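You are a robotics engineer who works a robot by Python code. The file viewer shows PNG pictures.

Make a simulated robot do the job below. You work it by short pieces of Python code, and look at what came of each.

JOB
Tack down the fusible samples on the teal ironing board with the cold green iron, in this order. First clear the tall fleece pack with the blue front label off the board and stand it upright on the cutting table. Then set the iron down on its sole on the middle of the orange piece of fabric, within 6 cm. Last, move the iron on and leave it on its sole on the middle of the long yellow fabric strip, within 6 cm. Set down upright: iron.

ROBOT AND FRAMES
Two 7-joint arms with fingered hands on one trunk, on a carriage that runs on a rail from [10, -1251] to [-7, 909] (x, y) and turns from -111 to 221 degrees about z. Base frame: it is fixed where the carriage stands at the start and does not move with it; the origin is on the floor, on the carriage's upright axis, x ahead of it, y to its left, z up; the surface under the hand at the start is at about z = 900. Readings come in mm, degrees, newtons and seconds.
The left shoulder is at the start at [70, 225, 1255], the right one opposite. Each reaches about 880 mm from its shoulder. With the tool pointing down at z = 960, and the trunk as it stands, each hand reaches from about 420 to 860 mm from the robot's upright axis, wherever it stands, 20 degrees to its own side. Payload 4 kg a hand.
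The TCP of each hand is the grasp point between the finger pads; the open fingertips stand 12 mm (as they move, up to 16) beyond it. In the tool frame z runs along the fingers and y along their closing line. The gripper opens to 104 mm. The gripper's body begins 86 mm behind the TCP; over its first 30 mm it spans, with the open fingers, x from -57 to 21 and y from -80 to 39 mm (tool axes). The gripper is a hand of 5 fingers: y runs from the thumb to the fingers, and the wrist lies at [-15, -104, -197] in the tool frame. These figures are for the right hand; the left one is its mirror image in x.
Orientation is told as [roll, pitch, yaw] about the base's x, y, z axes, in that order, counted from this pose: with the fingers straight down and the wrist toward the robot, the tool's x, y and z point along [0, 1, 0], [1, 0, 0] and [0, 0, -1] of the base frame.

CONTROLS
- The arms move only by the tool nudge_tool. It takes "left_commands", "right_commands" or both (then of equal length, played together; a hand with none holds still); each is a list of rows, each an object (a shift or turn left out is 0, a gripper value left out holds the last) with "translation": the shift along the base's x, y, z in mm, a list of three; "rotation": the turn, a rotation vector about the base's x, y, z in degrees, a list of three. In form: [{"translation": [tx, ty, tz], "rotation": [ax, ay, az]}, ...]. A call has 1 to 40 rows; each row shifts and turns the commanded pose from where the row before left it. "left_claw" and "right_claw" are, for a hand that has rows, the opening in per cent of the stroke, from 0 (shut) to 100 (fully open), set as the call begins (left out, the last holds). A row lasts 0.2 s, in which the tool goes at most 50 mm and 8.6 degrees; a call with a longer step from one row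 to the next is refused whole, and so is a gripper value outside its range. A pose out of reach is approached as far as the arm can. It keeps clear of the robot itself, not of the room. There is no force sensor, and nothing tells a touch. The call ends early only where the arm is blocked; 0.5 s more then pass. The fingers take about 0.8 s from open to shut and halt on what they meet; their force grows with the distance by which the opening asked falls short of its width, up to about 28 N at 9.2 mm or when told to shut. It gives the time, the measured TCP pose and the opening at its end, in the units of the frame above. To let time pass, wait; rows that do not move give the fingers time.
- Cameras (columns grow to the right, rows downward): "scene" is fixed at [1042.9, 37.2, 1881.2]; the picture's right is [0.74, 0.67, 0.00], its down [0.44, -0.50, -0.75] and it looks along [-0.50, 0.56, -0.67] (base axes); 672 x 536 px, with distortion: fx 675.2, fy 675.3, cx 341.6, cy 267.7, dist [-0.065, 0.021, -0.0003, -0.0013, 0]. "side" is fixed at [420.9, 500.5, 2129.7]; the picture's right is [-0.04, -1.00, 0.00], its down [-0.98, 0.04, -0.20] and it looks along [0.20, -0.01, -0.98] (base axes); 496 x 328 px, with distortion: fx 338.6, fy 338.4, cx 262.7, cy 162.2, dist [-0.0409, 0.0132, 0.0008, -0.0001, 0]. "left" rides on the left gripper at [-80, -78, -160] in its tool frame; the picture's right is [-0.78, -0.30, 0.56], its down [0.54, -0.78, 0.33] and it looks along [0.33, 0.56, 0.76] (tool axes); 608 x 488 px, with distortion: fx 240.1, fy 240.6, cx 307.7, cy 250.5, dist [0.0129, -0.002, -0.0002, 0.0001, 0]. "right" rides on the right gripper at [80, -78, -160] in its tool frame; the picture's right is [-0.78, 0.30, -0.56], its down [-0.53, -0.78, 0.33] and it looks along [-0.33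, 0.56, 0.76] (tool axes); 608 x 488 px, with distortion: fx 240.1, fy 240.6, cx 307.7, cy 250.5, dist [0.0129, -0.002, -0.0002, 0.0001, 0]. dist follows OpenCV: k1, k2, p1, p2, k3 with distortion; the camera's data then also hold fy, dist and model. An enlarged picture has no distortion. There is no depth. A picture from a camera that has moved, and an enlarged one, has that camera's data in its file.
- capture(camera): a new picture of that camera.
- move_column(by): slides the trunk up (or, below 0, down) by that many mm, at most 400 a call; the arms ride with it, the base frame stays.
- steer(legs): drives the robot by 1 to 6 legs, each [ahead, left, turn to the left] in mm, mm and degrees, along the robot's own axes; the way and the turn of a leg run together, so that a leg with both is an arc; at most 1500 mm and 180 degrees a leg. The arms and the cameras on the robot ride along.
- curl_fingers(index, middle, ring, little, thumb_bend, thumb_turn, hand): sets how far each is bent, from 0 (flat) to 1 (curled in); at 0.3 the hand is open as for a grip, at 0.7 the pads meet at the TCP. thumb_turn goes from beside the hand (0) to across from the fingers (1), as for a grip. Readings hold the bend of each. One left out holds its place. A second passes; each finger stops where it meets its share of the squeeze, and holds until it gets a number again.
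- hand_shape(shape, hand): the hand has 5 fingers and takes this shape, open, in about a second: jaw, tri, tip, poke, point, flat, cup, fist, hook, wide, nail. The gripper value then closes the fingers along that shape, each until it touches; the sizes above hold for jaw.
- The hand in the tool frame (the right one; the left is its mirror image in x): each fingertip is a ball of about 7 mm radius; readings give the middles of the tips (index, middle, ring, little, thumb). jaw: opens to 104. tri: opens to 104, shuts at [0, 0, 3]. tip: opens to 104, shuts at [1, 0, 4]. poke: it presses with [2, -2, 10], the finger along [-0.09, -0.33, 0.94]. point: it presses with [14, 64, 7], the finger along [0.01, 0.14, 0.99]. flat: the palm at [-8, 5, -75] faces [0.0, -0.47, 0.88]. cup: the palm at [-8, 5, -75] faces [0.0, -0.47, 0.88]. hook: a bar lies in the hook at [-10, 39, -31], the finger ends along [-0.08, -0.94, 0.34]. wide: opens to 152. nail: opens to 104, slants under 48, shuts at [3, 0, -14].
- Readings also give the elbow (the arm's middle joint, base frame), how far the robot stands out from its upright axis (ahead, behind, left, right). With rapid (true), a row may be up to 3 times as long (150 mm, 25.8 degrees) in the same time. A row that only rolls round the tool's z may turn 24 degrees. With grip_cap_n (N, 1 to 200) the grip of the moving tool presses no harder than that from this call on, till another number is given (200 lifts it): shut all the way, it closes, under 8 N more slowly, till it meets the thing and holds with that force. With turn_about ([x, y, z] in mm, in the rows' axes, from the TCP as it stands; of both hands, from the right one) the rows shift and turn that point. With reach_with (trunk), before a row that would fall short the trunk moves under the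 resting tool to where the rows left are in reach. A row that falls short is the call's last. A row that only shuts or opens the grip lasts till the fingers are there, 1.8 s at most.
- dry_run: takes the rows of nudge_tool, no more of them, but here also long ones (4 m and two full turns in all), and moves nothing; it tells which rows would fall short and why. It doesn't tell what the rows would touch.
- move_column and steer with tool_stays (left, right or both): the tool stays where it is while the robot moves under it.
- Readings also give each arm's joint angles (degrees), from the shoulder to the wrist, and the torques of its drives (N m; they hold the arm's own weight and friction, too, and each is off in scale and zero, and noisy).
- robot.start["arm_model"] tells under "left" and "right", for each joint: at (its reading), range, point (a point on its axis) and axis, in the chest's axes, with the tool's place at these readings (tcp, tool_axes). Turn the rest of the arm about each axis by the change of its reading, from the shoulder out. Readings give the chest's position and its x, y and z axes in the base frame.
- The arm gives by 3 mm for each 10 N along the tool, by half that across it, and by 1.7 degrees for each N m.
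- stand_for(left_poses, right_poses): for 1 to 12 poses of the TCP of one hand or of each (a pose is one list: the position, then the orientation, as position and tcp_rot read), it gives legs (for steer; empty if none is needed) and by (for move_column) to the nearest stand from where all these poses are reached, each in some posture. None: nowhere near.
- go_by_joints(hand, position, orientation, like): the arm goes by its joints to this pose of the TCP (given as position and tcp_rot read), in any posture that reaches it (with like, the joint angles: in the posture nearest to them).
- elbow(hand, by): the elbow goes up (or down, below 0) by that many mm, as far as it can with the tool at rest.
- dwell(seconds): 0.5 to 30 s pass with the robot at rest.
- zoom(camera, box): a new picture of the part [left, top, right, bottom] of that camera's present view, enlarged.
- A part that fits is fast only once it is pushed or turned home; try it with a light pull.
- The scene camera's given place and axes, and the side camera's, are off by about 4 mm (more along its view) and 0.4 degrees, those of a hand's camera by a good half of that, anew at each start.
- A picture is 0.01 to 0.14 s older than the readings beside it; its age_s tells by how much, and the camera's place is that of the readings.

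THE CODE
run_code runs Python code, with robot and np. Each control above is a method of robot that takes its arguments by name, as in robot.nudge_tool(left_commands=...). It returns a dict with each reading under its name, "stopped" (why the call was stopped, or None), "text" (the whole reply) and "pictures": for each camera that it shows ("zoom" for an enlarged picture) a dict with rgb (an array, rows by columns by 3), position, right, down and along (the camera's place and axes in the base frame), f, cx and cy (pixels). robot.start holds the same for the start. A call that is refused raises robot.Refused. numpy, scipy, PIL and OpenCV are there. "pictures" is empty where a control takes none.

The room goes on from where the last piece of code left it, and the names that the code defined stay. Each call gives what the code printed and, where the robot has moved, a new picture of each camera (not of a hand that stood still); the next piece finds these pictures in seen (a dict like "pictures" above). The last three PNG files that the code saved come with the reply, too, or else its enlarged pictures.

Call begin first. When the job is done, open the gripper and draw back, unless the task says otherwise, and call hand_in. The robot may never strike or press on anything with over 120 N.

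Request:
begin()

```text
The code runs in /workdir/runs/start0.
clock: 0.0
left_position: [378.9, 496.7, 1221.8]
left_tcp_rot: [0.0, -0.1, 0.0]
left_finger_gap: 103.7
left_shape: jaw
left_bend: [0.3, 0.3, 0.3, 0.3, 0.3, 0.97]
left_fingertips: [[-6.0, 57.5, 2.9], [10.9, 58.8, 4.7], [27.9, 60.6, 0.0], [42.0, 57.9, -19.3], [0.2, -59.4, 1.5]]
left_joint angles: [-13.6, 74.8, 59.9, 115.0, 84.7, -101.5, 11.9]
left_joint torques: [5.58, 13.29, 4.27, -0.01, -0.22, 0.74, 0.02]
left_elbow: [60.0, 559.1, 1183.6]
right_position: [520.3, 24.8, 1304.4]
right_tcp_rot: [0.0, 0.0, 0.0]
right_finger_gap: 103.7
right_shape: jaw
right_bend: [0.3, 0.3, 0.3, 0.3, 0.3, 0.97]
right_fingertips: [[6.2, 57.4, 2.8], [-10.5, 59.3, 3.9], [-28.5, 59.4, -0.1], [-43.0, 56.6, -19.0], [0.1, -59.1, 2.2]]
right_joint angles: [115.5, 14.6, -77.5, 92.6, -100.9, 99.9, -104.1]
right_joint torques: [16.82, 2.01, 5.4, -1.47, -0.87, -0.24, 0.09]
right_elbow: [371.6, -291.9, 1403.5]
trunk travel left (down, up): [-750.0, 190.0]
robot x, y, heading: [-1.5, 3.2, -0.0]
stands out: [596.0, 228.0, 1130.0, 1472.0]
chest position: [-0.7, -0.1, 1254.4]
chest axes: [[1.0, 0.0, 0.0], [0.0, 1.0, 0.0], [0.0, 0.0, 1.0]]
at 0 s; pictures: scene, right, left, side
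```

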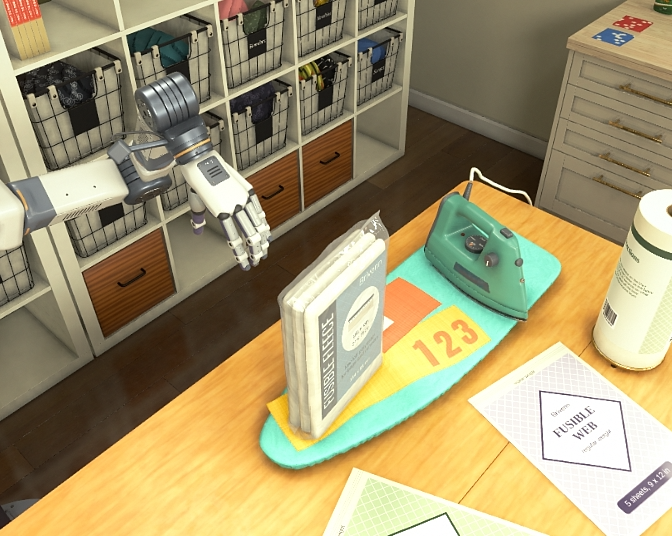

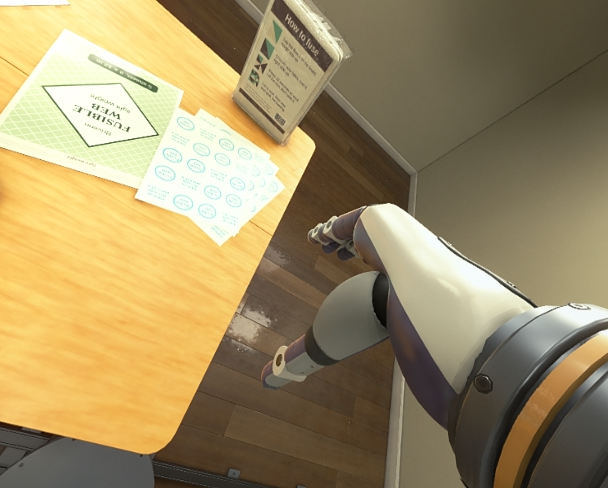

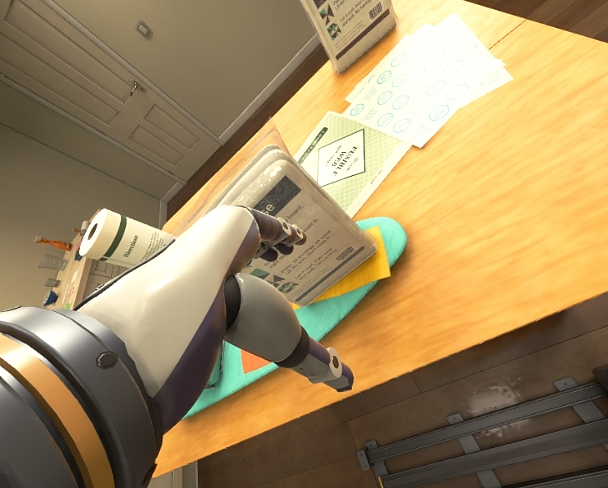

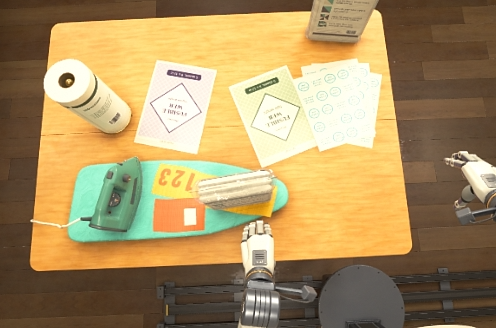

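```python
import numpy as np, cv2
from PIL import Image
print(robot.start.keys())
for k,v in robot.start['pictures'].items():
    print(k,{kk:(vv if kk!='rgb' else vv.shape) for kk,vv in v.items()})
print(robot.start['arm_model'])
z1=robot.zoom(camera='side',box=[20,130,300,270])
z2=robot.zoom(camera='scene',box=[240,150,580,490])
z3=robot.zoom(camera='scene',box=[400,160,570,330])
for z in (z1,z2,z3):
    print({kk:(vv if kk!='rgb' else vv.shape) for kk,vv in z['pictures']['zoom'].items()})
```

```text
dict_keys(['stopped', 'text', 'clock', 'left_position', 'left_tcp_rot', 'left_finger_gap', 'left_shape', 'left_bend', 'left_fingertips', 'left_joint angles', 'left_joint torques', 'left_elbow', 'right_position', 'right_tcp_rot', 'right_finger_gap', 'right_shape', 'right_bend', 'right_fingertips', 'right_joint angles', 'right_joint torques', 'right_elbow', 'trunk travel left (down, up)', 'robot x, y, heading', 'stands out', 'chest position', 'chest axes', 'pictures', 'arm_model'])
scene {'position': array([1042.9,   37.2, 1881.2]), 'right': array([0.745, 0.667, 0.   ]), 'down': array([ 0.4445, -0.4964, -0.7456]), 'along': array([-0.4974,  0.5555, -0.6664]), 'f': 675.2, 'cx': 341.6, 'cy': 267.7, 'fy': 675.3, 'dist': array([-0.065 ,  0.021 , -0.0003, -0.0013,  0.    ]), 'model': 'radial', 'age_s': 0.082, 'rgb': (536, 672, 3)}
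right {'position': array([ 441.5,  104.6, 1464.4]), 'right': array([ 0.2964, -0.7759,  0.5569]), 'down': array([-0.7774, -0.5348, -0.3313]), 'along': array([ 0.5548, -0.3346, -0.7617]), 'f': 240.1, 'cx': 307.7, 'cy': 250.5, 'fy': 240.6, 'dist': array([ 0.0129, -0.002 , -0.0002,  0.0001,  0.    ]), 'model': 'radial', 'age_s': 0.034, 'rgb': (488, 608, 3)}
left {'position': array([ 301. ,  416.6, 1381.1]), 'right': array([-0.2967, -0.7759, -0.5568]), 'down': array([-0.777 ,  0.5351, -0.3316]), 'along': array([ 0.5552,  0.3343, -0.7616]), 'f': 240.1, 'cx': 307.7, 'cy': 250.5, 'fy': 240.6, 'dist': array([ 0.0129, -0.002 , -0.0002,  0.0001,  0.    ]), 'model': 'radial', 'age_s': 0.024, 'rgb': (488, 608, 3)}
side {'position': array([ 420.9,  500.5, 2129.7]), 'right': array([-0.0382, -0.9993,  0.    ]), 'down': array([-0.9792,  0.0374, -0.1996]), 'along': array([ 0.1994, -0.0076, -0.9799]), 'f': 338.6, 'cx': 262.7, 'cy': 162.2, 'fy': 338.4, 'dist': array([-0.0409,  0.0132,  0.0008, -0.0001,  0.    ]), 'model': 'radial', 'age_s': 0.118, 'rgb': (328, 496, 3)}
{'left': {'at': [-13.61, 74.84, 59.88, 115.0, 84.72, -101.46, 11.92], 'range': [[-66.0, 170.0], [-23.0, 147.0], [-147.0, 147.0], [2.0, 144.0], [-164.0, 164.0], [-115.0, 115.0], [-172.0, 172.0]], 'point': [[70.0, 155.0, 0.0], [70.0, 225.0, 0.0], [63.7, 323.4, -25.9], [62.7, 557.7, -72.6], [133.5, 556.3, 4.0], [274.1, 512.2, 164.2], [307.2, 512.2, 120.2]], 'axis': [[0.0, -1.0, 0.0], [0.9719, 0.0, -0.2352], [0.0615, -0.9652, 0.2542], [0.7268, -0.1313, -0.6742], [-0.646, 0.2028, -0.7359], [-0.1655, -0.9783, -0.1243], [-0.6019, 0.0003, 0.7986]], 'slides': [False, False, False, False, False, False, False], 'tcp': [378.6, 497.1, -33.1], 'tool_axes': [[0.0005, 1.0, 0.0], [1.0, -0.0005, 0.0001], [0.0001, 0.0, -1.0]]}, 'right': {'at':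 [115.47, 14.58, -77.53, 92.61, -100.87, 99.85, -104.11], 'range': [[-66.0, 170.0], [-23.0, 147.0], [-147.0, 147.0], [2.0, 144.0], [-164.0, 164.0], [-115.0, 115.0], [-172.0, 172.0]], 'point': [[70.0, -155.0, 0.0], [70.0, -225.0, 0.0], [159.1, -250.7, 42.5], [369.6, -291.7, 147.5], [396.3, -198.0, 184.9], [415.7, 9.9, 246.1], [448.8, 9.9, 202.2]], 'axis': [[0.0, -1.0, 0.0], [0.4301, 0.0, -0.9028], [0.8737, -0.2517, 0.4163], [-0.469, -0.2089, 0.8581], [0.0891, 0.9555, 0.2813], [-0.7745, 0.2441, -0.5836], [0.6018, 0.0, -0.7986]], 'slides': [False, False, False, False, False, False, False], 'tcp': [520.1, 24.9, 48.9], 'tool_axes': [[0.0002, 1.0, 0.0001], [1.0, -0.0002, 0.0], [0.0, 0.0001, -1.0]]}}
{'position': array([ 420.9,  500.5, 2129.7]), 'right': array([-0.0382, -0.9993,  0.    ]), 'down': array([-0.9792,  0.0374, -0.1996]), 'along': array([ 0.1994, -0.0076, -0.9799]), 'f': 589.2, 'cx': 430.7, 'cy': 95.2, 'age_s': 0.118, 'rgb': (324, 496, 3)}
{'position': array([1042.9,   37.2, 1881.2]), 'right': array([0.745, 0.667, 0.   ]), 'down': array([ 0.4445, -0.4964, -0.7456]), 'along': array([-0.4974,  0.5555, -0.6664]), 'f': 1053.0, 'cx': 226.7, 'cy': 185.3, 'age_s': 0.082, 'rgb': (538, 672, 3)}
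{'position': array([1042.9,   37.2, 1881.2]), 'right': array([0.745, 0.667, 0.   ]), 'down': array([ 0.4445, -0.4964, -0.7456]), 'along': array([-0.4974,  0.5555, -0.6664]), 'f': 2115.4, 'cx': -117.1, 'cy': 340.5, 'age_s': 0.082, 'rgb': (538, 672, 3)}
at 0 s; pictures: 002_zoom.png, 003_zoom.png, 004_zoom.png
```

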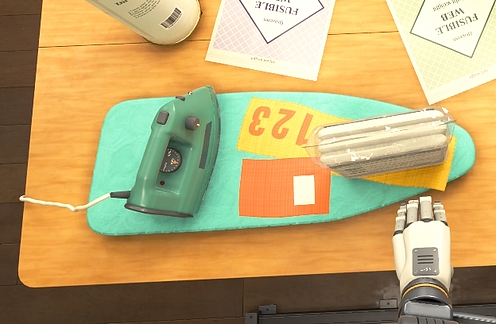

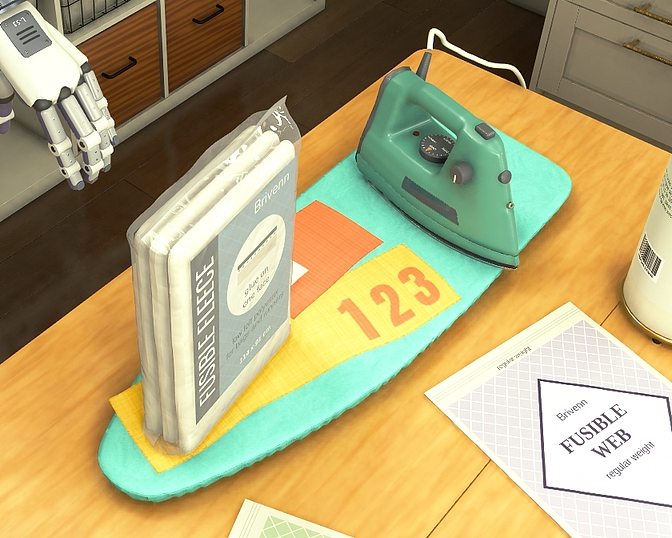

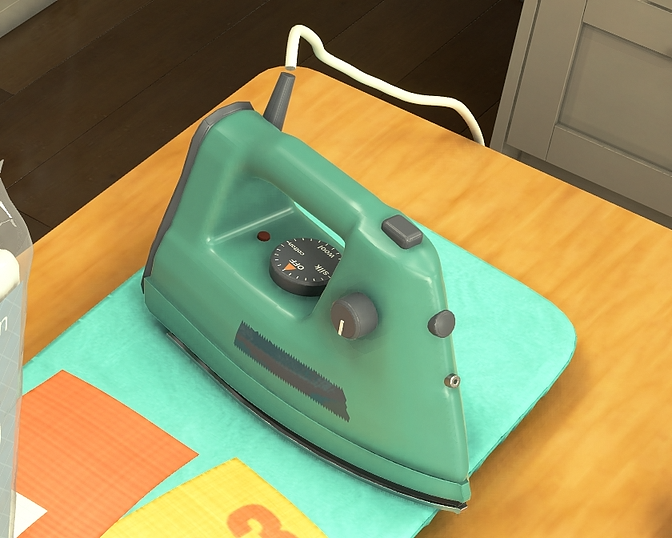

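```python
def ray(p,u,v):
    if 'dist' in p and p.get('dist') is not None:
        K=np.array([[p['f'],0,p['cx']],[0,p.get('fy',p['f']),p['cy']],[0,0,1]])
        x,y=cv2.undistortPoints(np.array([[[u,v]]],float),K,np.array(p['dist'],float))[0,0]
    else:
        x=(u-p['cx'])/p['f']; y=(v-p['cy'])/p['f']
    d=p['right']*x+p['down']*y+p['along']
    return np.array(p['position'],float),d/np.linalg.norm(d)
def onz(p,u,v,z):
    o,d=ray(p,u,v); return o+d*(z-o[2])/d[2]
def tri(*obs):
    A=np.zeros((3,3));b=np.zeros(3);R=[]
    for p,u,v in obs:
        o,d=ray(p,u,v);M=np.eye(3)-np.outer(d,d);A+=M;b+=M@o;R.append((o,M))
    X=np.linalg.solve(A,b)
    return X.round(1),[round(float(np.linalg.norm(M@(X-o))),1) for o,M in R]
def proj(p,X):
    X=np.atleast_2d(np.array(X,float))-p['position']
    c=np.stack([X@p['right'],X@p['down'],X@p['along']],1)
    x=c[:,0]/c[:,2];y=c[:,1]/c[:,2]
    if p.get('dist') is not None:
        k1,k2,p1,p2,k3=p['dist'];r2=x*x+y*y;g=1+k1*r2+k2*r2*r2
        x,y=x*g+2*p1*x*y+p2*(r2+2*x*x),y*g+p1*(r2+2*y*y)+2*p2*x*y
    return np.stack([p['cx']+p['f']*x,p['cy']+p.get('fy',p['f'])*y],1)
def zoom(cam,box): return robot.zoom(camera=cam,box=box)['pictures']['zoom']
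Z1=z1['pictures']['zoom'];Z2=z2['pictures']['zoom'];Z3=z3['pictures']['zoom']
Z4=zoom('side',[65,150,185,250])
Z5=zoom('side',[170,150,300,240])
Z6=zoom('left',[200,100,430,400])
```

```text
at 0 s; pictures: 005_zoom.png, 006_zoom.png, 007_zoom.png
```

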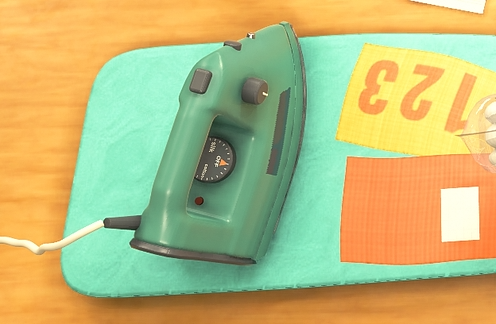

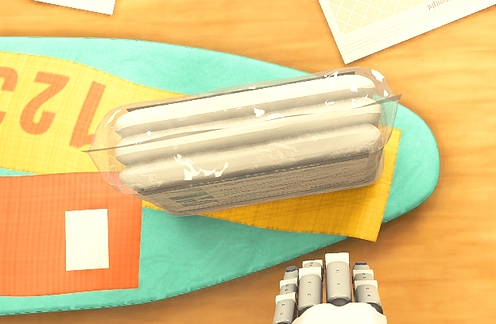

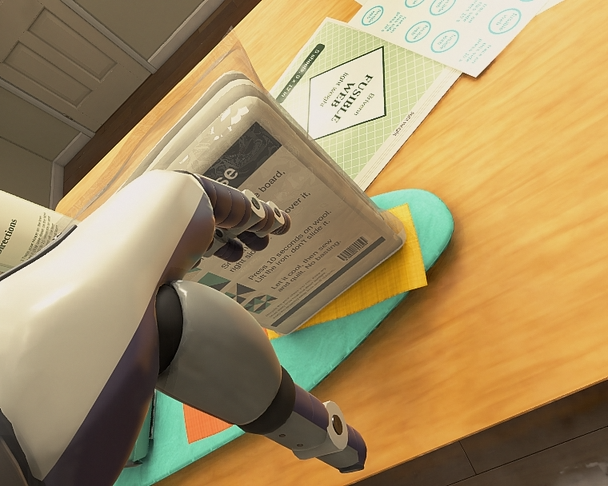

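```python
S=robot.start['pictures']
print('orange corner far-left', tri((Z3,197,455),(Z4,347,157)))
print('orange corner near-left', tri((Z3,63,371),(Z4,341,262)))
print('yellow corner', tri((Z3,236,459),(Z4,336,139)))
print('yellow corner2', tri((Z2,461,299),(Z4,364,43)))
print('yellow corner near right', tri((Z2,110,399),(Z5,376,241),(Z6,427,285)))
print('yellow corner far right', tri((Z2,159,473),(Z5,402,130),(Z6,408,204)))
print('knob', tri((Z3,343,324),(Z4,264,93)))
print('button', tri((Z3,402,229),(Z4,200,80)))
print('led', tri((Z3,264,236),(Z4,199,201)))
print('dial', tri((Z3,291,267),(Z4,224,162)))
print('nozzle', tri((Z3,455,381),(Z4,251,35)))
print('cap', tri((Z3,443,322),(Z4,232,44)))
print('cord end', tri((Z3,290,72),(Z4,105,223)))
print('tip', tri((Z3,468,500),(Z4,287,22)))
print('pack fin corner left', tri((Z2,286,95),(Z5,86,151)))
print('pack fin corner right', tri((Z2,126,236),(Z5,401,95),(Z6,232,27)))
print('paper corner', tri((Z2,425,393),(Z1,205,60)), tri((Z2,570,303),(Z1,317,81)),tri((Z2,425,393),(Z1,317,81)),tri((Z2,570,303),(Z1,205,60)))
print('green paper corner', tri((Z2,246,499),(Z1,429,105)))
```

```text
orange corner far-left (array([550.3, 883.2, 924.8]), [3.6, 3.6])
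orange corner near-left (array([436.6, 887.7, 924.6]), [4.6, 4.6])
yellow corner (array([571. , 896.1, 925.3]), [3.9, 3.9])
yellow corner2 (array([678.5, 866.4, 925.5]), [2.9, 2.9])
yellow corner near right (array([470.7, 474.6, 930.8]), [6.0, 4.4, 1.8])
yellow corner far right (array([577.6, 443.9, 931. ]), [5.5, 3.6, 2.0])
knob (array([ 607.5,  934.8, 1035.7]), [3.8, 3.8])
button (array([ 613.6,  976.9, 1087.4]), [3.3, 3.3])
led (array([ 503. , 1011.1, 1001.6]), [4.2, 4.2])
dial (array([ 541.2,  982.1, 1014.1]), [4.5, 4.5])
nozzle (array([ 674.1,  960.4, 1012.1]), [3.9, 3.9])
cap (array([ 657.1,  964.6, 1047.1]), [3.2, 3.2])
cord end (array([ 479.1, 1055.2, 1098.1]), [4.3, 4.3])
tip (array([704.2, 950.9, 937.4]), [3.8, 3.8])
pack fin corner left (array([ 530.3,  689.2, 1258.5]), [5.2, 5.2])
pack fin corner right (array([ 557.9,  455.1, 1257.7]), [2.6, 1.9, 0.8])
paper corner (array([727.4, 898.7, 838.6]), [103.5, 103.5]) (array([ 752.6,  756.1, 1054.5]), [89.7, 89.7]) (array([715. , 736.7, 899.4]), [4.8, 4.8]) (array([771.4, 979.3, 893.4]), [3.1, 3.1])
green paper corner (array([652.5, 498.2, 899.3]), [3.6, 3.6])
at 0 s; pictures: none, as the robot has not moved
```

```python
sd=S['side']
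for n,(u,v) in dict(nearL=(30,270),nearR=(412,253),farL=(52,20),farR=(380,10)).items(): print('table',n,onz(sd,u,v,900).round())
for n,(u,v) in dict(green1=(262,167),green2=(317,146),st1=(319,151),st2=(373,147),pack2a=(308,40),pack2b=(358,43)).items(): print(n,onz(sd,u,v,900).round())
for n,(u,v) in dict(FR=(289,337),FL=(186,456),BL=(146,437)).items(): print('pack bottom',n,onz(Z2,u,v,928).round())
for n,(u,v) in dict(BR=(404,248),BL=(283,333)).items(): print('pack bottom leftcam',n,onz(Z6,u,v,928).round())
for n,(u,v) in dict(BR=(375,183),BL=(178,215)).items(): print('pack bottom side',n,onz(Z5,u,v,928).round())
print(tri((Z2,180,255),(Z5,365,82)), tri((Z2,288,146),(Z5,120,122)))
Z7=zoom('scene',[260,200,410,330])
Z8=zoom('scene',[250,340,400,470])
Z9=zoom('side',[290,0,400,70])
```

```text
table nearL [ 313. 1330.  900.]
table nearR [323. -26. 900.]
table farL [1307. 1340.  900.]
table farR [1296.  -19.  900.]
green1 [653. 494. 900.]
green2 [725. 285. 900.]
st1 [706. 279. 900.]
st2 [714.  75. 900.]
pack2a [1167.  289.  900.]
pack2b [1147.   88.  900.]
pack bottom FR [563. 682. 928.]
pack bottom FL [585. 484. 928.]
pack bottom BL [537. 473. 928.]
pack bottom leftcam BR [528. 475. 928.]
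pack bottom leftcam BL [513. 677. 928.]
pack bottom side BR [524. 470. 928.]
pack bottom side BL [500. 665. 928.]
(array([ 579.,  486., 1223.]), [5.5, 5.5]) (array([ 554.2,  669.7, 1219.7]), [2.5, 2.5])
at 0 s; pictures: 008_zoom.png, 009_zoom.png, 010_zoom.png
```

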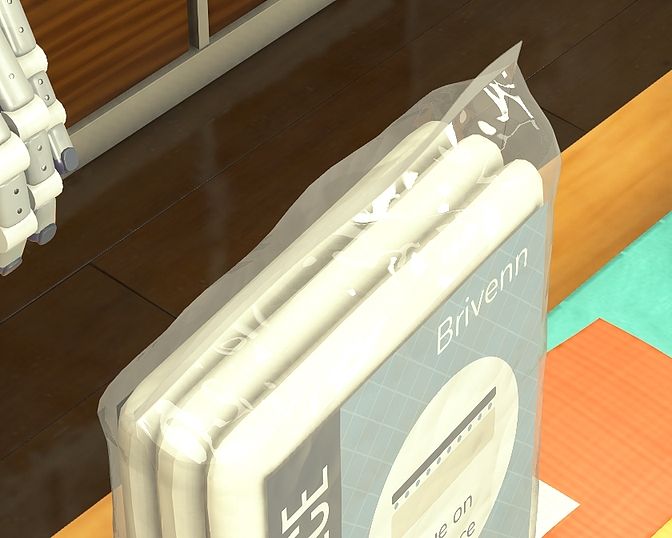

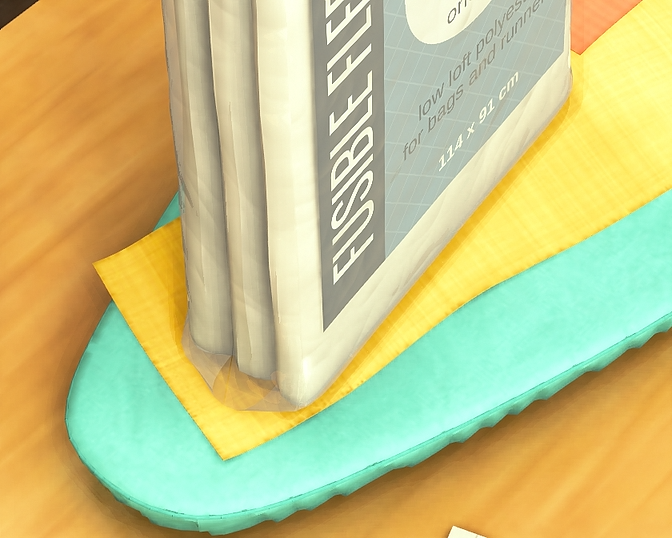

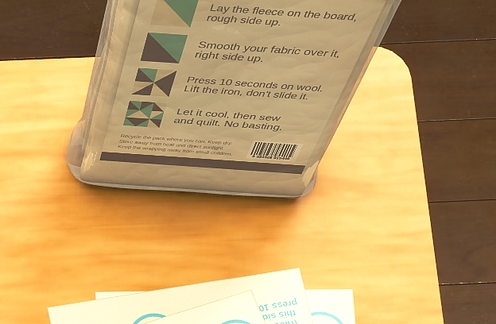

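```python
from scipy.spatial.transform import Rotation as Rot
R0=np.array([[0,1,0],[1,0,0],[0,0,-1]],float).T
last=dict(robot.start)
def upd(r):
    global last
    last.update({k:v for k,v in r.items() if k!='pictures'})
    return r
def Rof(rpy): return Rot.from_euler('xyz',rpy,degrees=True)
def pose(h): return np.array(last[h+'_position'],float),np.array(last[h+'_tcp_rot'],float)
def rows_to(p0,r0,p1,r1,step=30,astep=6):
    d=np.array(p1,float)-p0
    rv=(Rof(r1)*Rof(r0).inv()).as_rotvec(degrees=True)
    n=int(max(1,np.ceil(np.linalg.norm(d)/step),np.ceil(np.linalg.norm(rv)/astep)))
    return [dict(translation=(d/n).tolist(),rotation=(rv/n).tolist()) for _ in range(n)]
def show(h):
    print(h,'pos',last[h+'_position'],'rot',last[h+'_tcp_rot'],'gap',last[h+'_finger_gap'],'elbow',last[h+'_elbow'],'q',last[h+'_joint angles'],'tau',last[h+'_joint torques'],'stopped',last['stopped'],'t',last['clock'])
def move(h,p=None,r=None,step=30,astep=6,quiet=False,**kw):
    p0,r0=pose(h)
    rows=rows_to(p0,r0,p0 if p is None else p,r0 if r is None else r,step,astep)
    for i in range(0,len(rows),40):
        res=upd(robot.nudge_tool(**{h+'_commands':rows[i:i+40]},**kw))
        if res['stopped']: break
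    if not quiet: show(h)
    return res
def dry(h,pts):
    p0,r0=pose(h);rows=[]
    for p,r in pts:
        rows+=rows_to(p0,r0,p,r,4000,170);p0=np.array(p,float);r0=np.array(r,float)
    print(robot.dry_run(**{h+'_commands':rows})['text'])
dry('left',[([379,497,1330],[0,0,0]),([546,572,1330],[0,0,6.5]),([546,572,1190],[0,0,6.5]),([546,572,1250],[0,0,6.5]),([510,200,1250],[0,0,0]),([510,200,1160],[0,0,0])])
dry('right',[([450,-300,1330],[0,0,0])])
```

```text
every row is in reach
left fingertips at the last pose, as now bent (base frame): [[568.0, 194.0, 1157.0], [569.0, 211.0, 1156.0], [570.0, 228.0, 1160.0], [567.0, 243.0, 1179.0], [451.0, 200.0, 1158.0]]
every row is in reach
right fingertips at the last pose, as now bent (base frame): [[508.0, -294.0, 1326.0], [509.0, -311.0, 1325.0], [509.0, -328.0, 1329.0], [507.0, -343.0, 1348.0], [391.0, -300.0, 1327.0]]
at 0 s; pictures: scene, side
```

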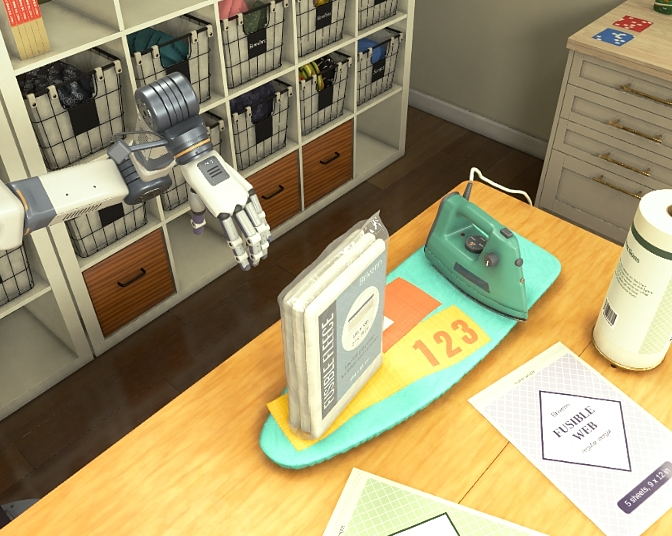

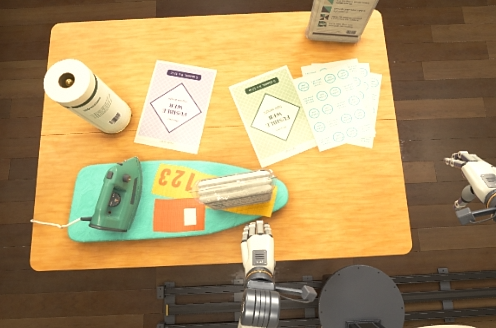

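```python
move('right',[480,-250,1330],[0,0,0])
r=move('left',[379,497,1330],[0,0,0])
L1=r['pictures'].get('left') or robot.capture(camera='left')['pictures']['left']
Image.fromarray(L1['rgb']).save('L1.png')
move('left',[546,572,1320],[0,0,6.5])
```

```text
right pos [481.0, -250.0, 1330.5] rot [0.1, 0.0, 0.1] gap 103.7 elbow [253.2, -498.6, 1346.0] q [114.2, 56.6, -68.1, 110.1, -92.8, 102.8, -128.2] tau [13.23, -3.05, 4.82, -1.54, -0.82, -0.42, 0.08] stopped None t 2.5
left pos [379.5, 497.0, 1329.8] rot [0.0, -0.1, 0.0] gap 103.7 elbow [84.0, 563.5, 1277.2] q [-8.1, 90.9, 60.9, 102.1, 94.1, -105.3, 13.4] tau [6.33, 13.21, 4.09, -0.52, -0.21, 0.81, 0.01] stopped None t 3.8
left pos [545.1, 571.6, 1320.2] rot [0.1, 0.2, 6.4] gap 103.7 elbow [158.4, 529.0, 1375.7] q [-30.9, 113.6, 52.9, 66.1, 101.0, -78.6, 1.1] tau [11.2, 12.0, 5.49, -0.61, -0.15, 0.81, 0.1] stopped None t 5.9
at 6 s; pictures: scene, right, left, side, L1.png
```

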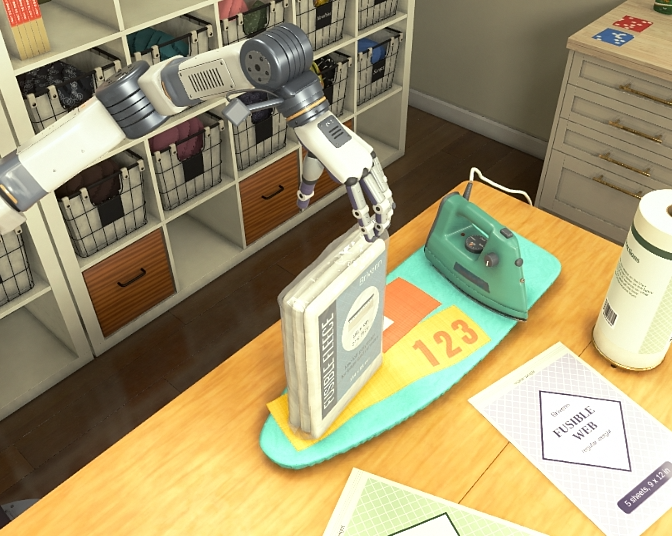

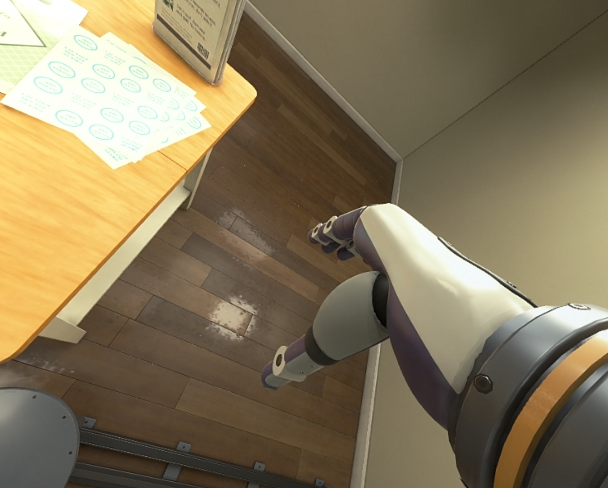

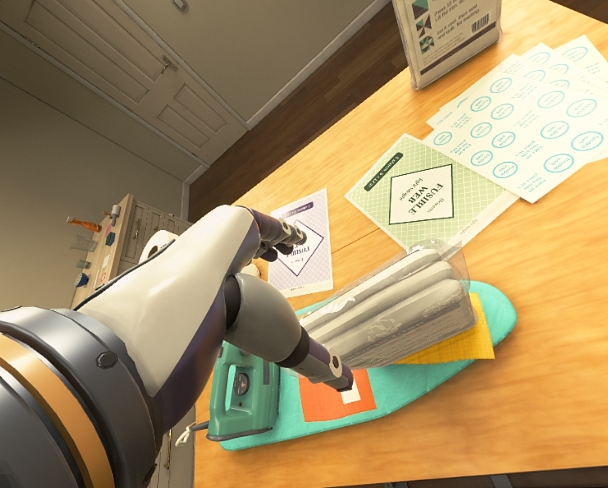

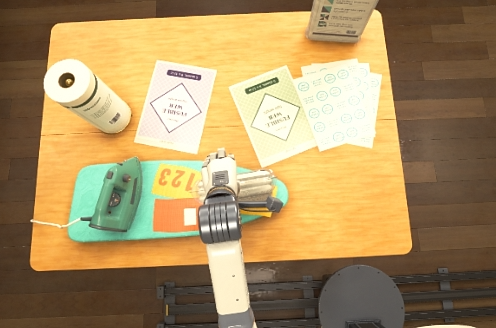

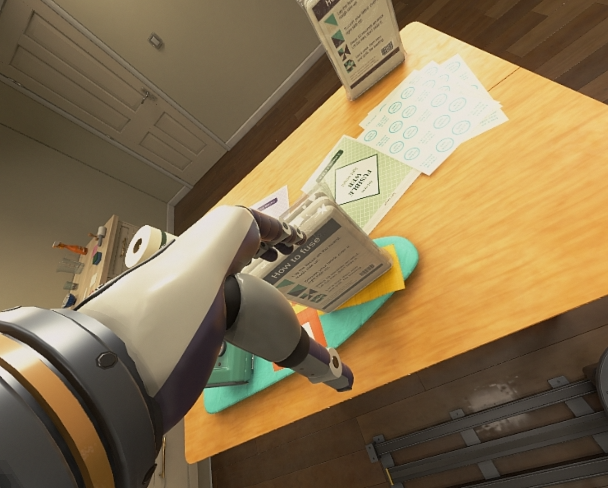

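```python
def overlay(p,segs,name,pts=(),scale=1):
    im=np.ascontiguousarray(p['rgb']).copy()
    if scale!=1: im=cv2.resize(im,None,fx=scale,fy=scale,interpolation=cv2.INTER_CUBIC)
    for a,b in segs:
        P=(proj(p,np.linspace(a,b,10))+0.5)*scale-0.5
        cv2.polylines(im,[np.round(P*16).astype(np.int32)],False,(255,0,0),1,cv2.LINE_AA,4)
    for q in pts:
        P=(proj(p,q)[0]+0.5)*scale-0.5
        cv2.circle(im,tuple(np.round(P*16).astype(int).tolist()),3*16,(0,0,255),1,cv2.LINE_AA,4)
    Image.fromarray(im).save(name)
def box(c,yaw,dx,dy,z0,z1):
    R=Rof([0,0,yaw]).as_matrix()
    C=[np.array([c[0],c[1],0])+R@np.array([sx*dx/2,sy*dy/2,0]) for sx,sy in((1,1),(1,-1),(-1,-1),(-1,1))]
    s=[]
    for i in range(4):
        a,b=C[i],C[(i+1)%4]
        s+=[(a+[0,0,z0],b+[0,0,z0]),(a+[0,0,z1],b+[0,0,z1]),(a+[0,0,z0],a+[0,0,z1])]
    return s
def toolR(h): return Rof(last[h+'_tcp_rot']).as_matrix()@R0
def tips(h): return np.array(last[h+'_position'])+np.array(last[h+'_fingertips'])@toolR(h).T
B=box((546,574),6.5,62,215,927,1230)
L2=seen['left']
za=zoom('left',[280,200,520,420]); overlay(za,B,'a.png',tips('left'))
zb=zoom('scene',[230,130,450,460]); overlay(zb,B,'b.png',tips('left'),scale=1.5)
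overlay(Z6,B,'c.png')
```

```text
at 6 s; pictures: a.png, b.png, c.png
```

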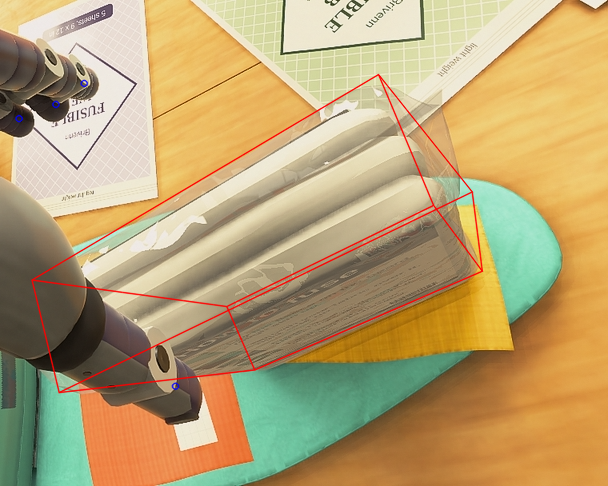

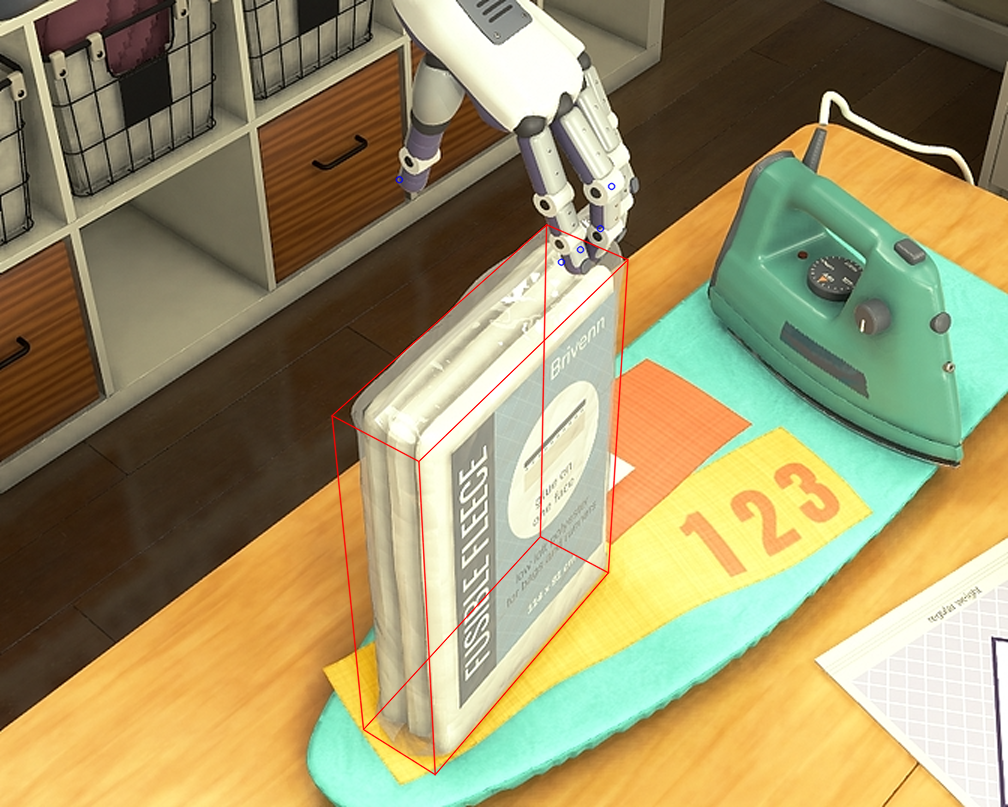

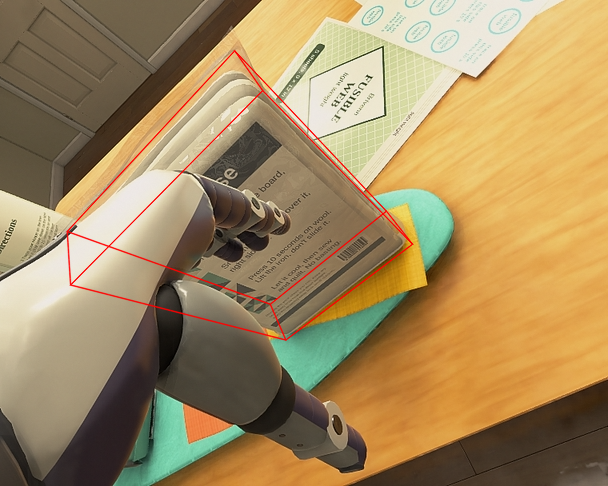

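```python
move('left',[546,570,1240],[0,0,6.5],step=20)
move('left',[546,570,1194],[0,0,6.5],step=10)
zb=zoom('scene',[240,170,440,370])
```

```text
left pos [545.5, 571.9, 1238.5] rot [0.1, 0.2, 6.4] gap 103.7 elbow [138.2, 550.1, 1334.1] q [-32.5, 105.7, 49.0, 76.8, 96.5, -71.1, 5.1] tau [10.35, 12.12, 5.75, -0.61, -0.09, 0.68, 0.02] stopped None t 7.3
left pos [546.6, 569.9, 1196.0] rot [-0.3, 0.0, 6.4] gap 103.7 elbow [129.1, 552.1, 1319.6] q [-34.3, 102.3, 46.6, 81.0, 94.5, -66.2, 6.9] tau [9.82, 12.38, 5.93, -0.84, -0.17, 0.87, 0.01] stopped None t 8.6
at 9 s; pictures: scene, left, side, 023_zoom.png
```

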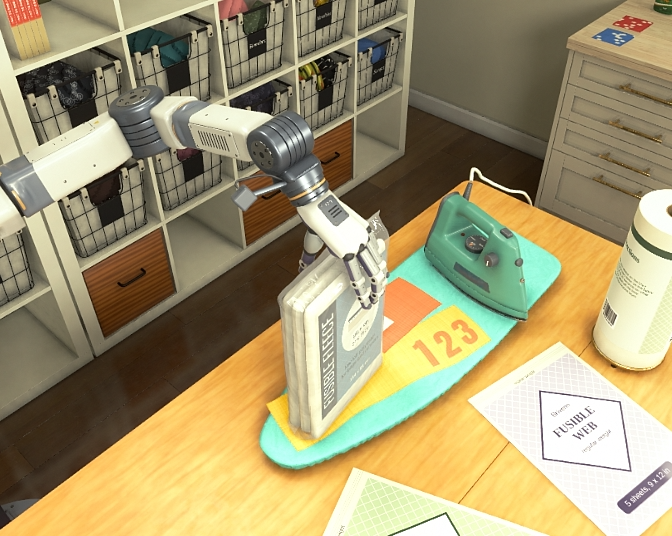

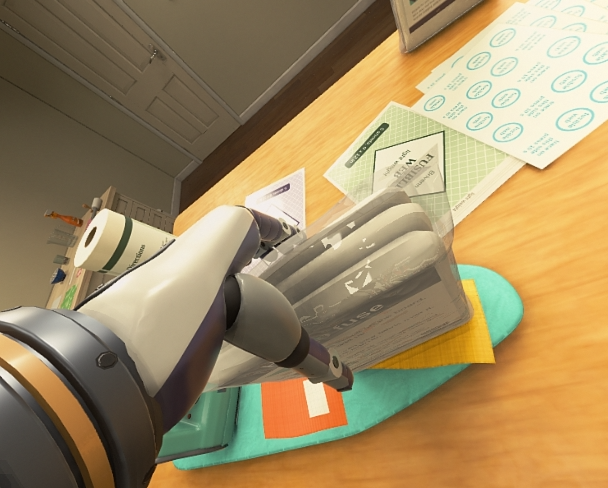

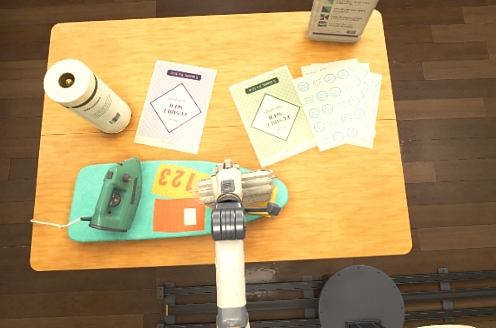

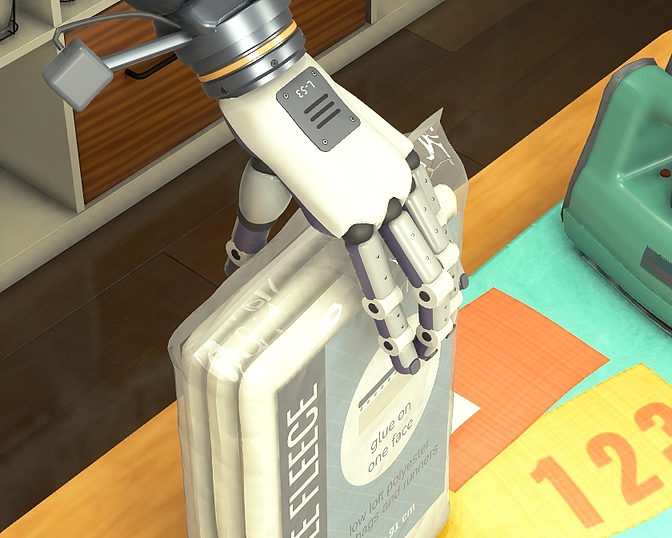

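```python
Z=[{'translation':[0,0,0]}]
def claw(h,v,n=3,**kw):
    r=upd(robot.nudge_tool(**{h+'_commands':Z*n,h+'_claw':v},**kw))
    print('gap',r[h+'_finger_gap'],'bend',r[h+'_bend'],'tips',r[h+'_fingertips'],r['stopped'])
    return r
claw('left',76,2)
claw('left',66,2,grip_cap_n=16)
claw('left',0,5,grip_cap_n=16)
show('left')
zb=zoom('scene',[230,170,450,470])
```

```text
gap 78.5 bend [0.39, 0.39, 0.39, 0.4, 0.41, 0.99] tips [[-6.5, 47.2, 3.7], [10.8, 46.6, 3.2], [27.0, 46.7, 0.3], [42.7, 47.9, -15.0], [-0.3, -45.1, 2.9]] None
gap 67.5 bend [0.43, 0.44, 0.44, 0.43, 0.44, 0.99] tips [[-5.8, 40.7, 4.3], [11.1, 40.4, 4.6], [27.2, 42.0, 0.0], [41.7, 43.9, -12.9], [-0.5, -41.9, 3.1]] None
gap 50.2 bend [0.55, 0.57, 0.58, 0.59, 0.44, 0.99] tips [[-6.1, 25.1, 4.7], [11.0, 23.1, 4.9], [27.3, 22.3, 0.7], [43.1, 22.8, -12.0], [-1.4, -45.4, 3.2]] None
left pos [546.7, 570.0, 1196.0] rot [-0.3, -0.2, 6.3] gap 50.2 elbow [129.1, 552.1, 1319.6] q [-34.3, 102.3, 46.6, 81.0, 94.5, -66.1, 6.8] tau [10.49, 11.46, 6.33, -0.51, -0.15, 0.74, -0.07] stopped None t 12.6
at 13 s; pictures: scene, left, side, 028_zoom.png
```

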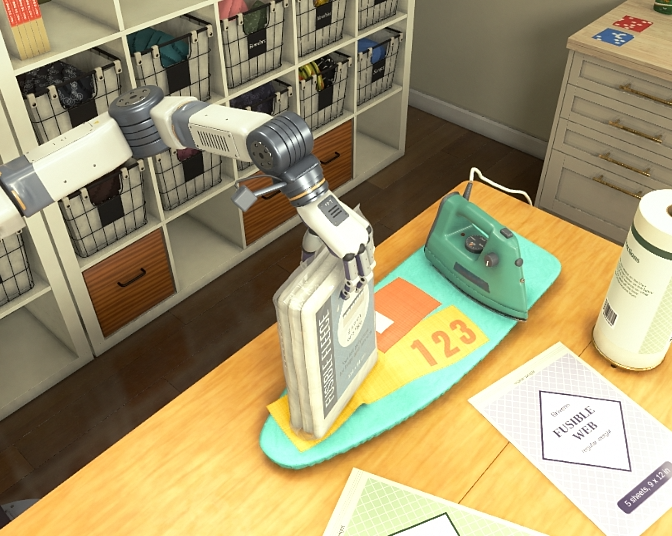

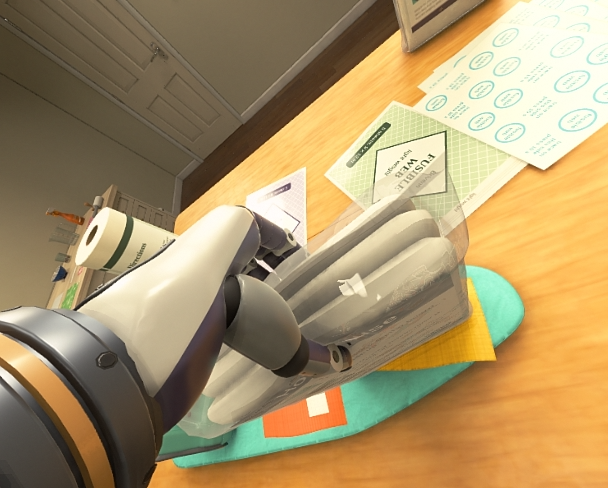

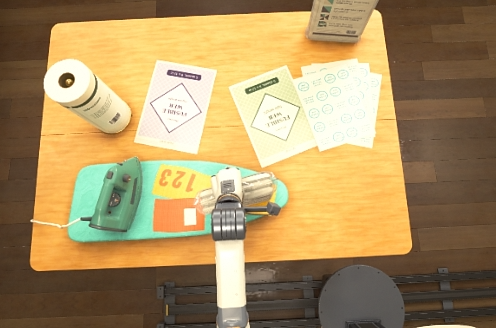

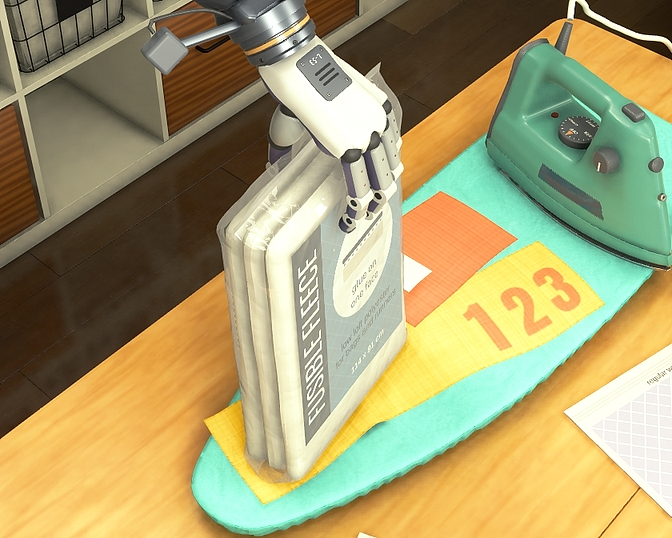

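```python
za=zoom('scene',[250,340,420,470])
zb=zoom('left',[180,180,500,450])
zc=zoom('side',[170,150,300,240])
```

```text
at 14 s; pictures: 030_zoom.png, 031_zoom.png, 032_zoom.png
```

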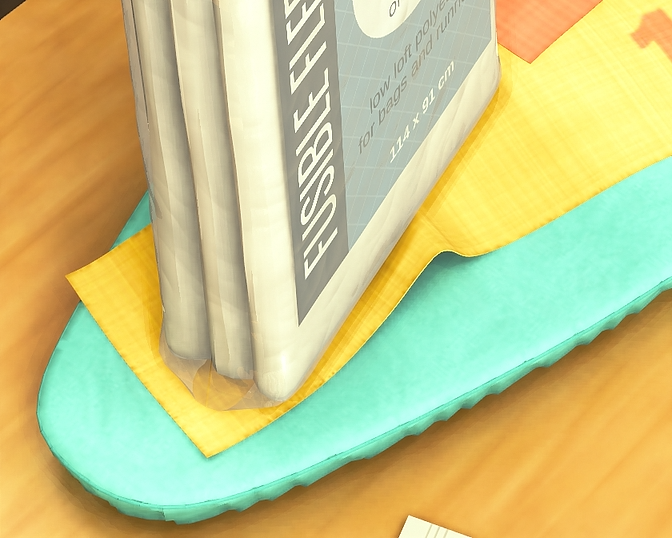

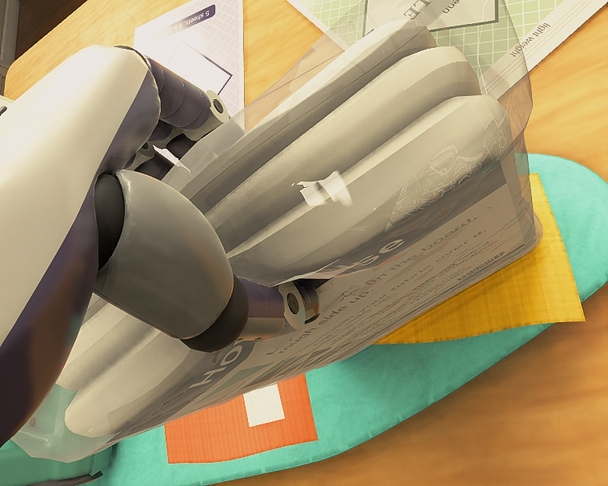

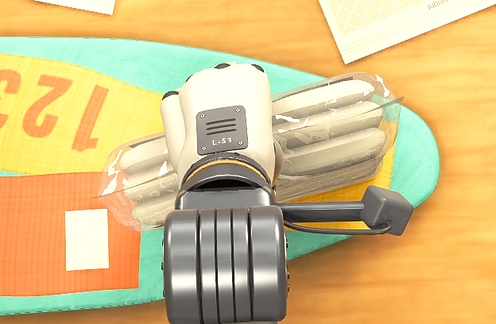

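```python
p,r=pose('left')
move('left',p+[0,0,15],r,step=5)
move('left',p+[0,0,60],r,step=10)
print(last['left_fingertips'])
za=zoom('scene',[230,150,450,480])
```

```text
left pos [549.0, 570.5, 1209.7] rot [-0.3, -0.3, 6.7] gap 18.0 elbow [131.1, 553.0, 1324.6] q [-33.2, 103.4, 46.9, 79.8, 95.1, -67.6, 7.0] tau [10.61, 13.05, 7.03, -0.45, -0.13, 0.82, 0.04] stopped None t 15.2
left pos [545.0, 567.9, 1257.9] rot [-0.4, -0.1, 6.3] gap 10.2 elbow [141.3, 549.6, 1337.6] q [-33.8, 105.7, 53.0, 76.4, 96.0, -73.4, 5.4] tau [11.19, 12.7, 6.15, -0.74, -0.11, 0.92, 0.01] stopped None t 17.0
[[-11.7, 1.8, 3.7], [12.7, 3.2, 6.1], [26.9, 9.5, -0.6], [42.8, 14.0, -11.8], [-1.8, -38.4, 2.9]]
at 17 s; pictures: scene, left, side, 035_zoom.png
```

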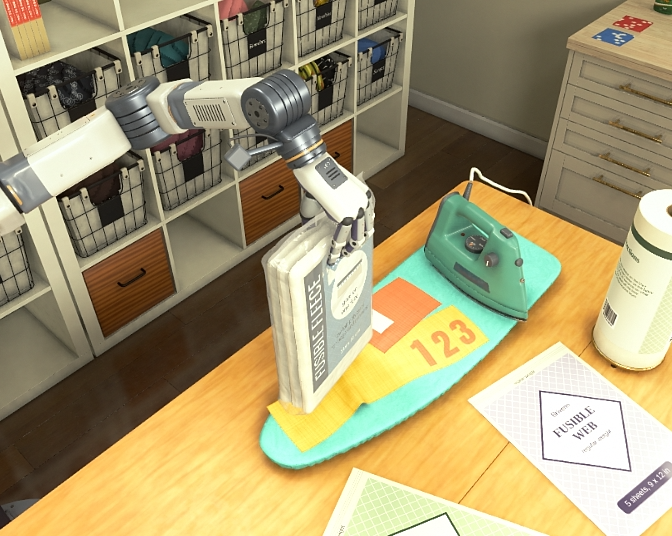

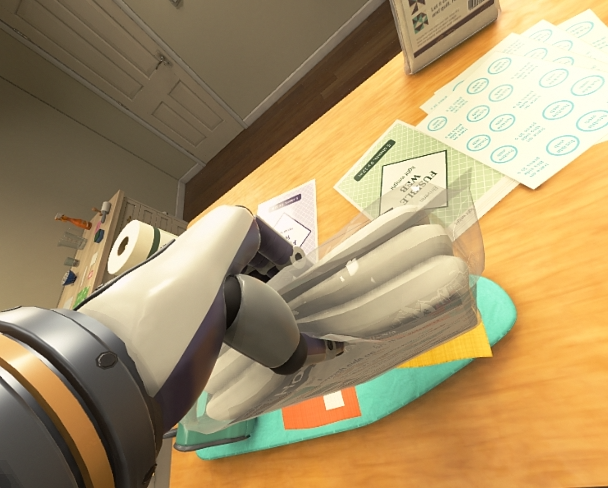

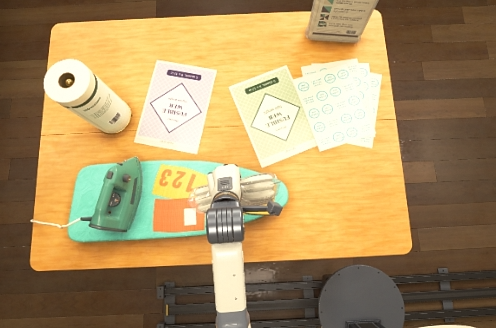

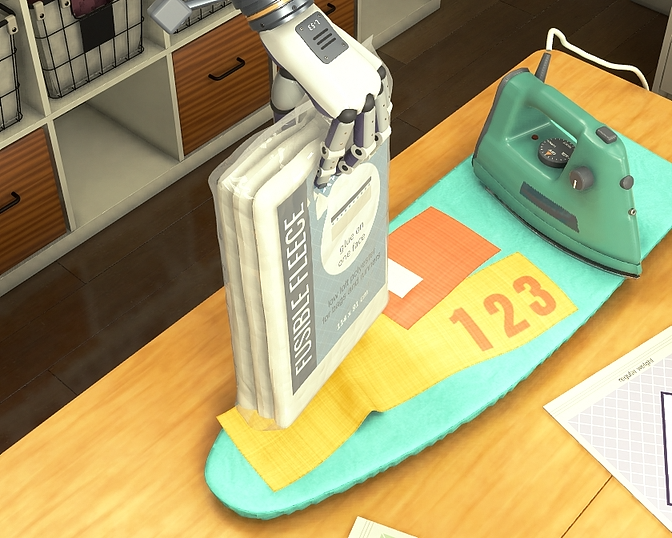

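```python
move('left',[530,215,1258],[0,0,0],step=15)
print(last['left_fingertips'])
dry('right',[([480,-250,1250],[0,0,75])])
```

```text
left pos [528.9, 216.3, 1257.5] rot [0.2, 0.4, 0.1] gap 9.9 elbow [213.7, 471.2, 1444.3] q [-34.2, 131.5, 56.3, 110.5, 95.6, -68.1, 57.1] tau [12.83, 4.33, 5.45, -4.16, -0.69, 0.5, -0.03] stopped None t 22.7
[[-11.7, 1.8, 3.7], [10.9, 3.5, 6.6], [27.1, 10.2, 0.1], [42.8, 14.0, -11.8], [-1.8, -38.4, 2.9]]
right hand would fall short: row 1 (row 1: joint 7 at its end (1 is at the shoulder); short by 34.0 mm and 32.0 degrees; another posture of the arm reaches the last pose; with reach_with the robot looks for a place from which the rows are in reach)
right fingertips at the last pose, as now bent (base frame): [[488.0, -193.0, 1248.0], [505.0, -196.0, 1247.0], [522.0, -201.0, 1251.0], [535.0, -206.0, 1270.0], [464.0, -307.0, 1249.0]]
at 23 s; pictures: scene, left, side
```

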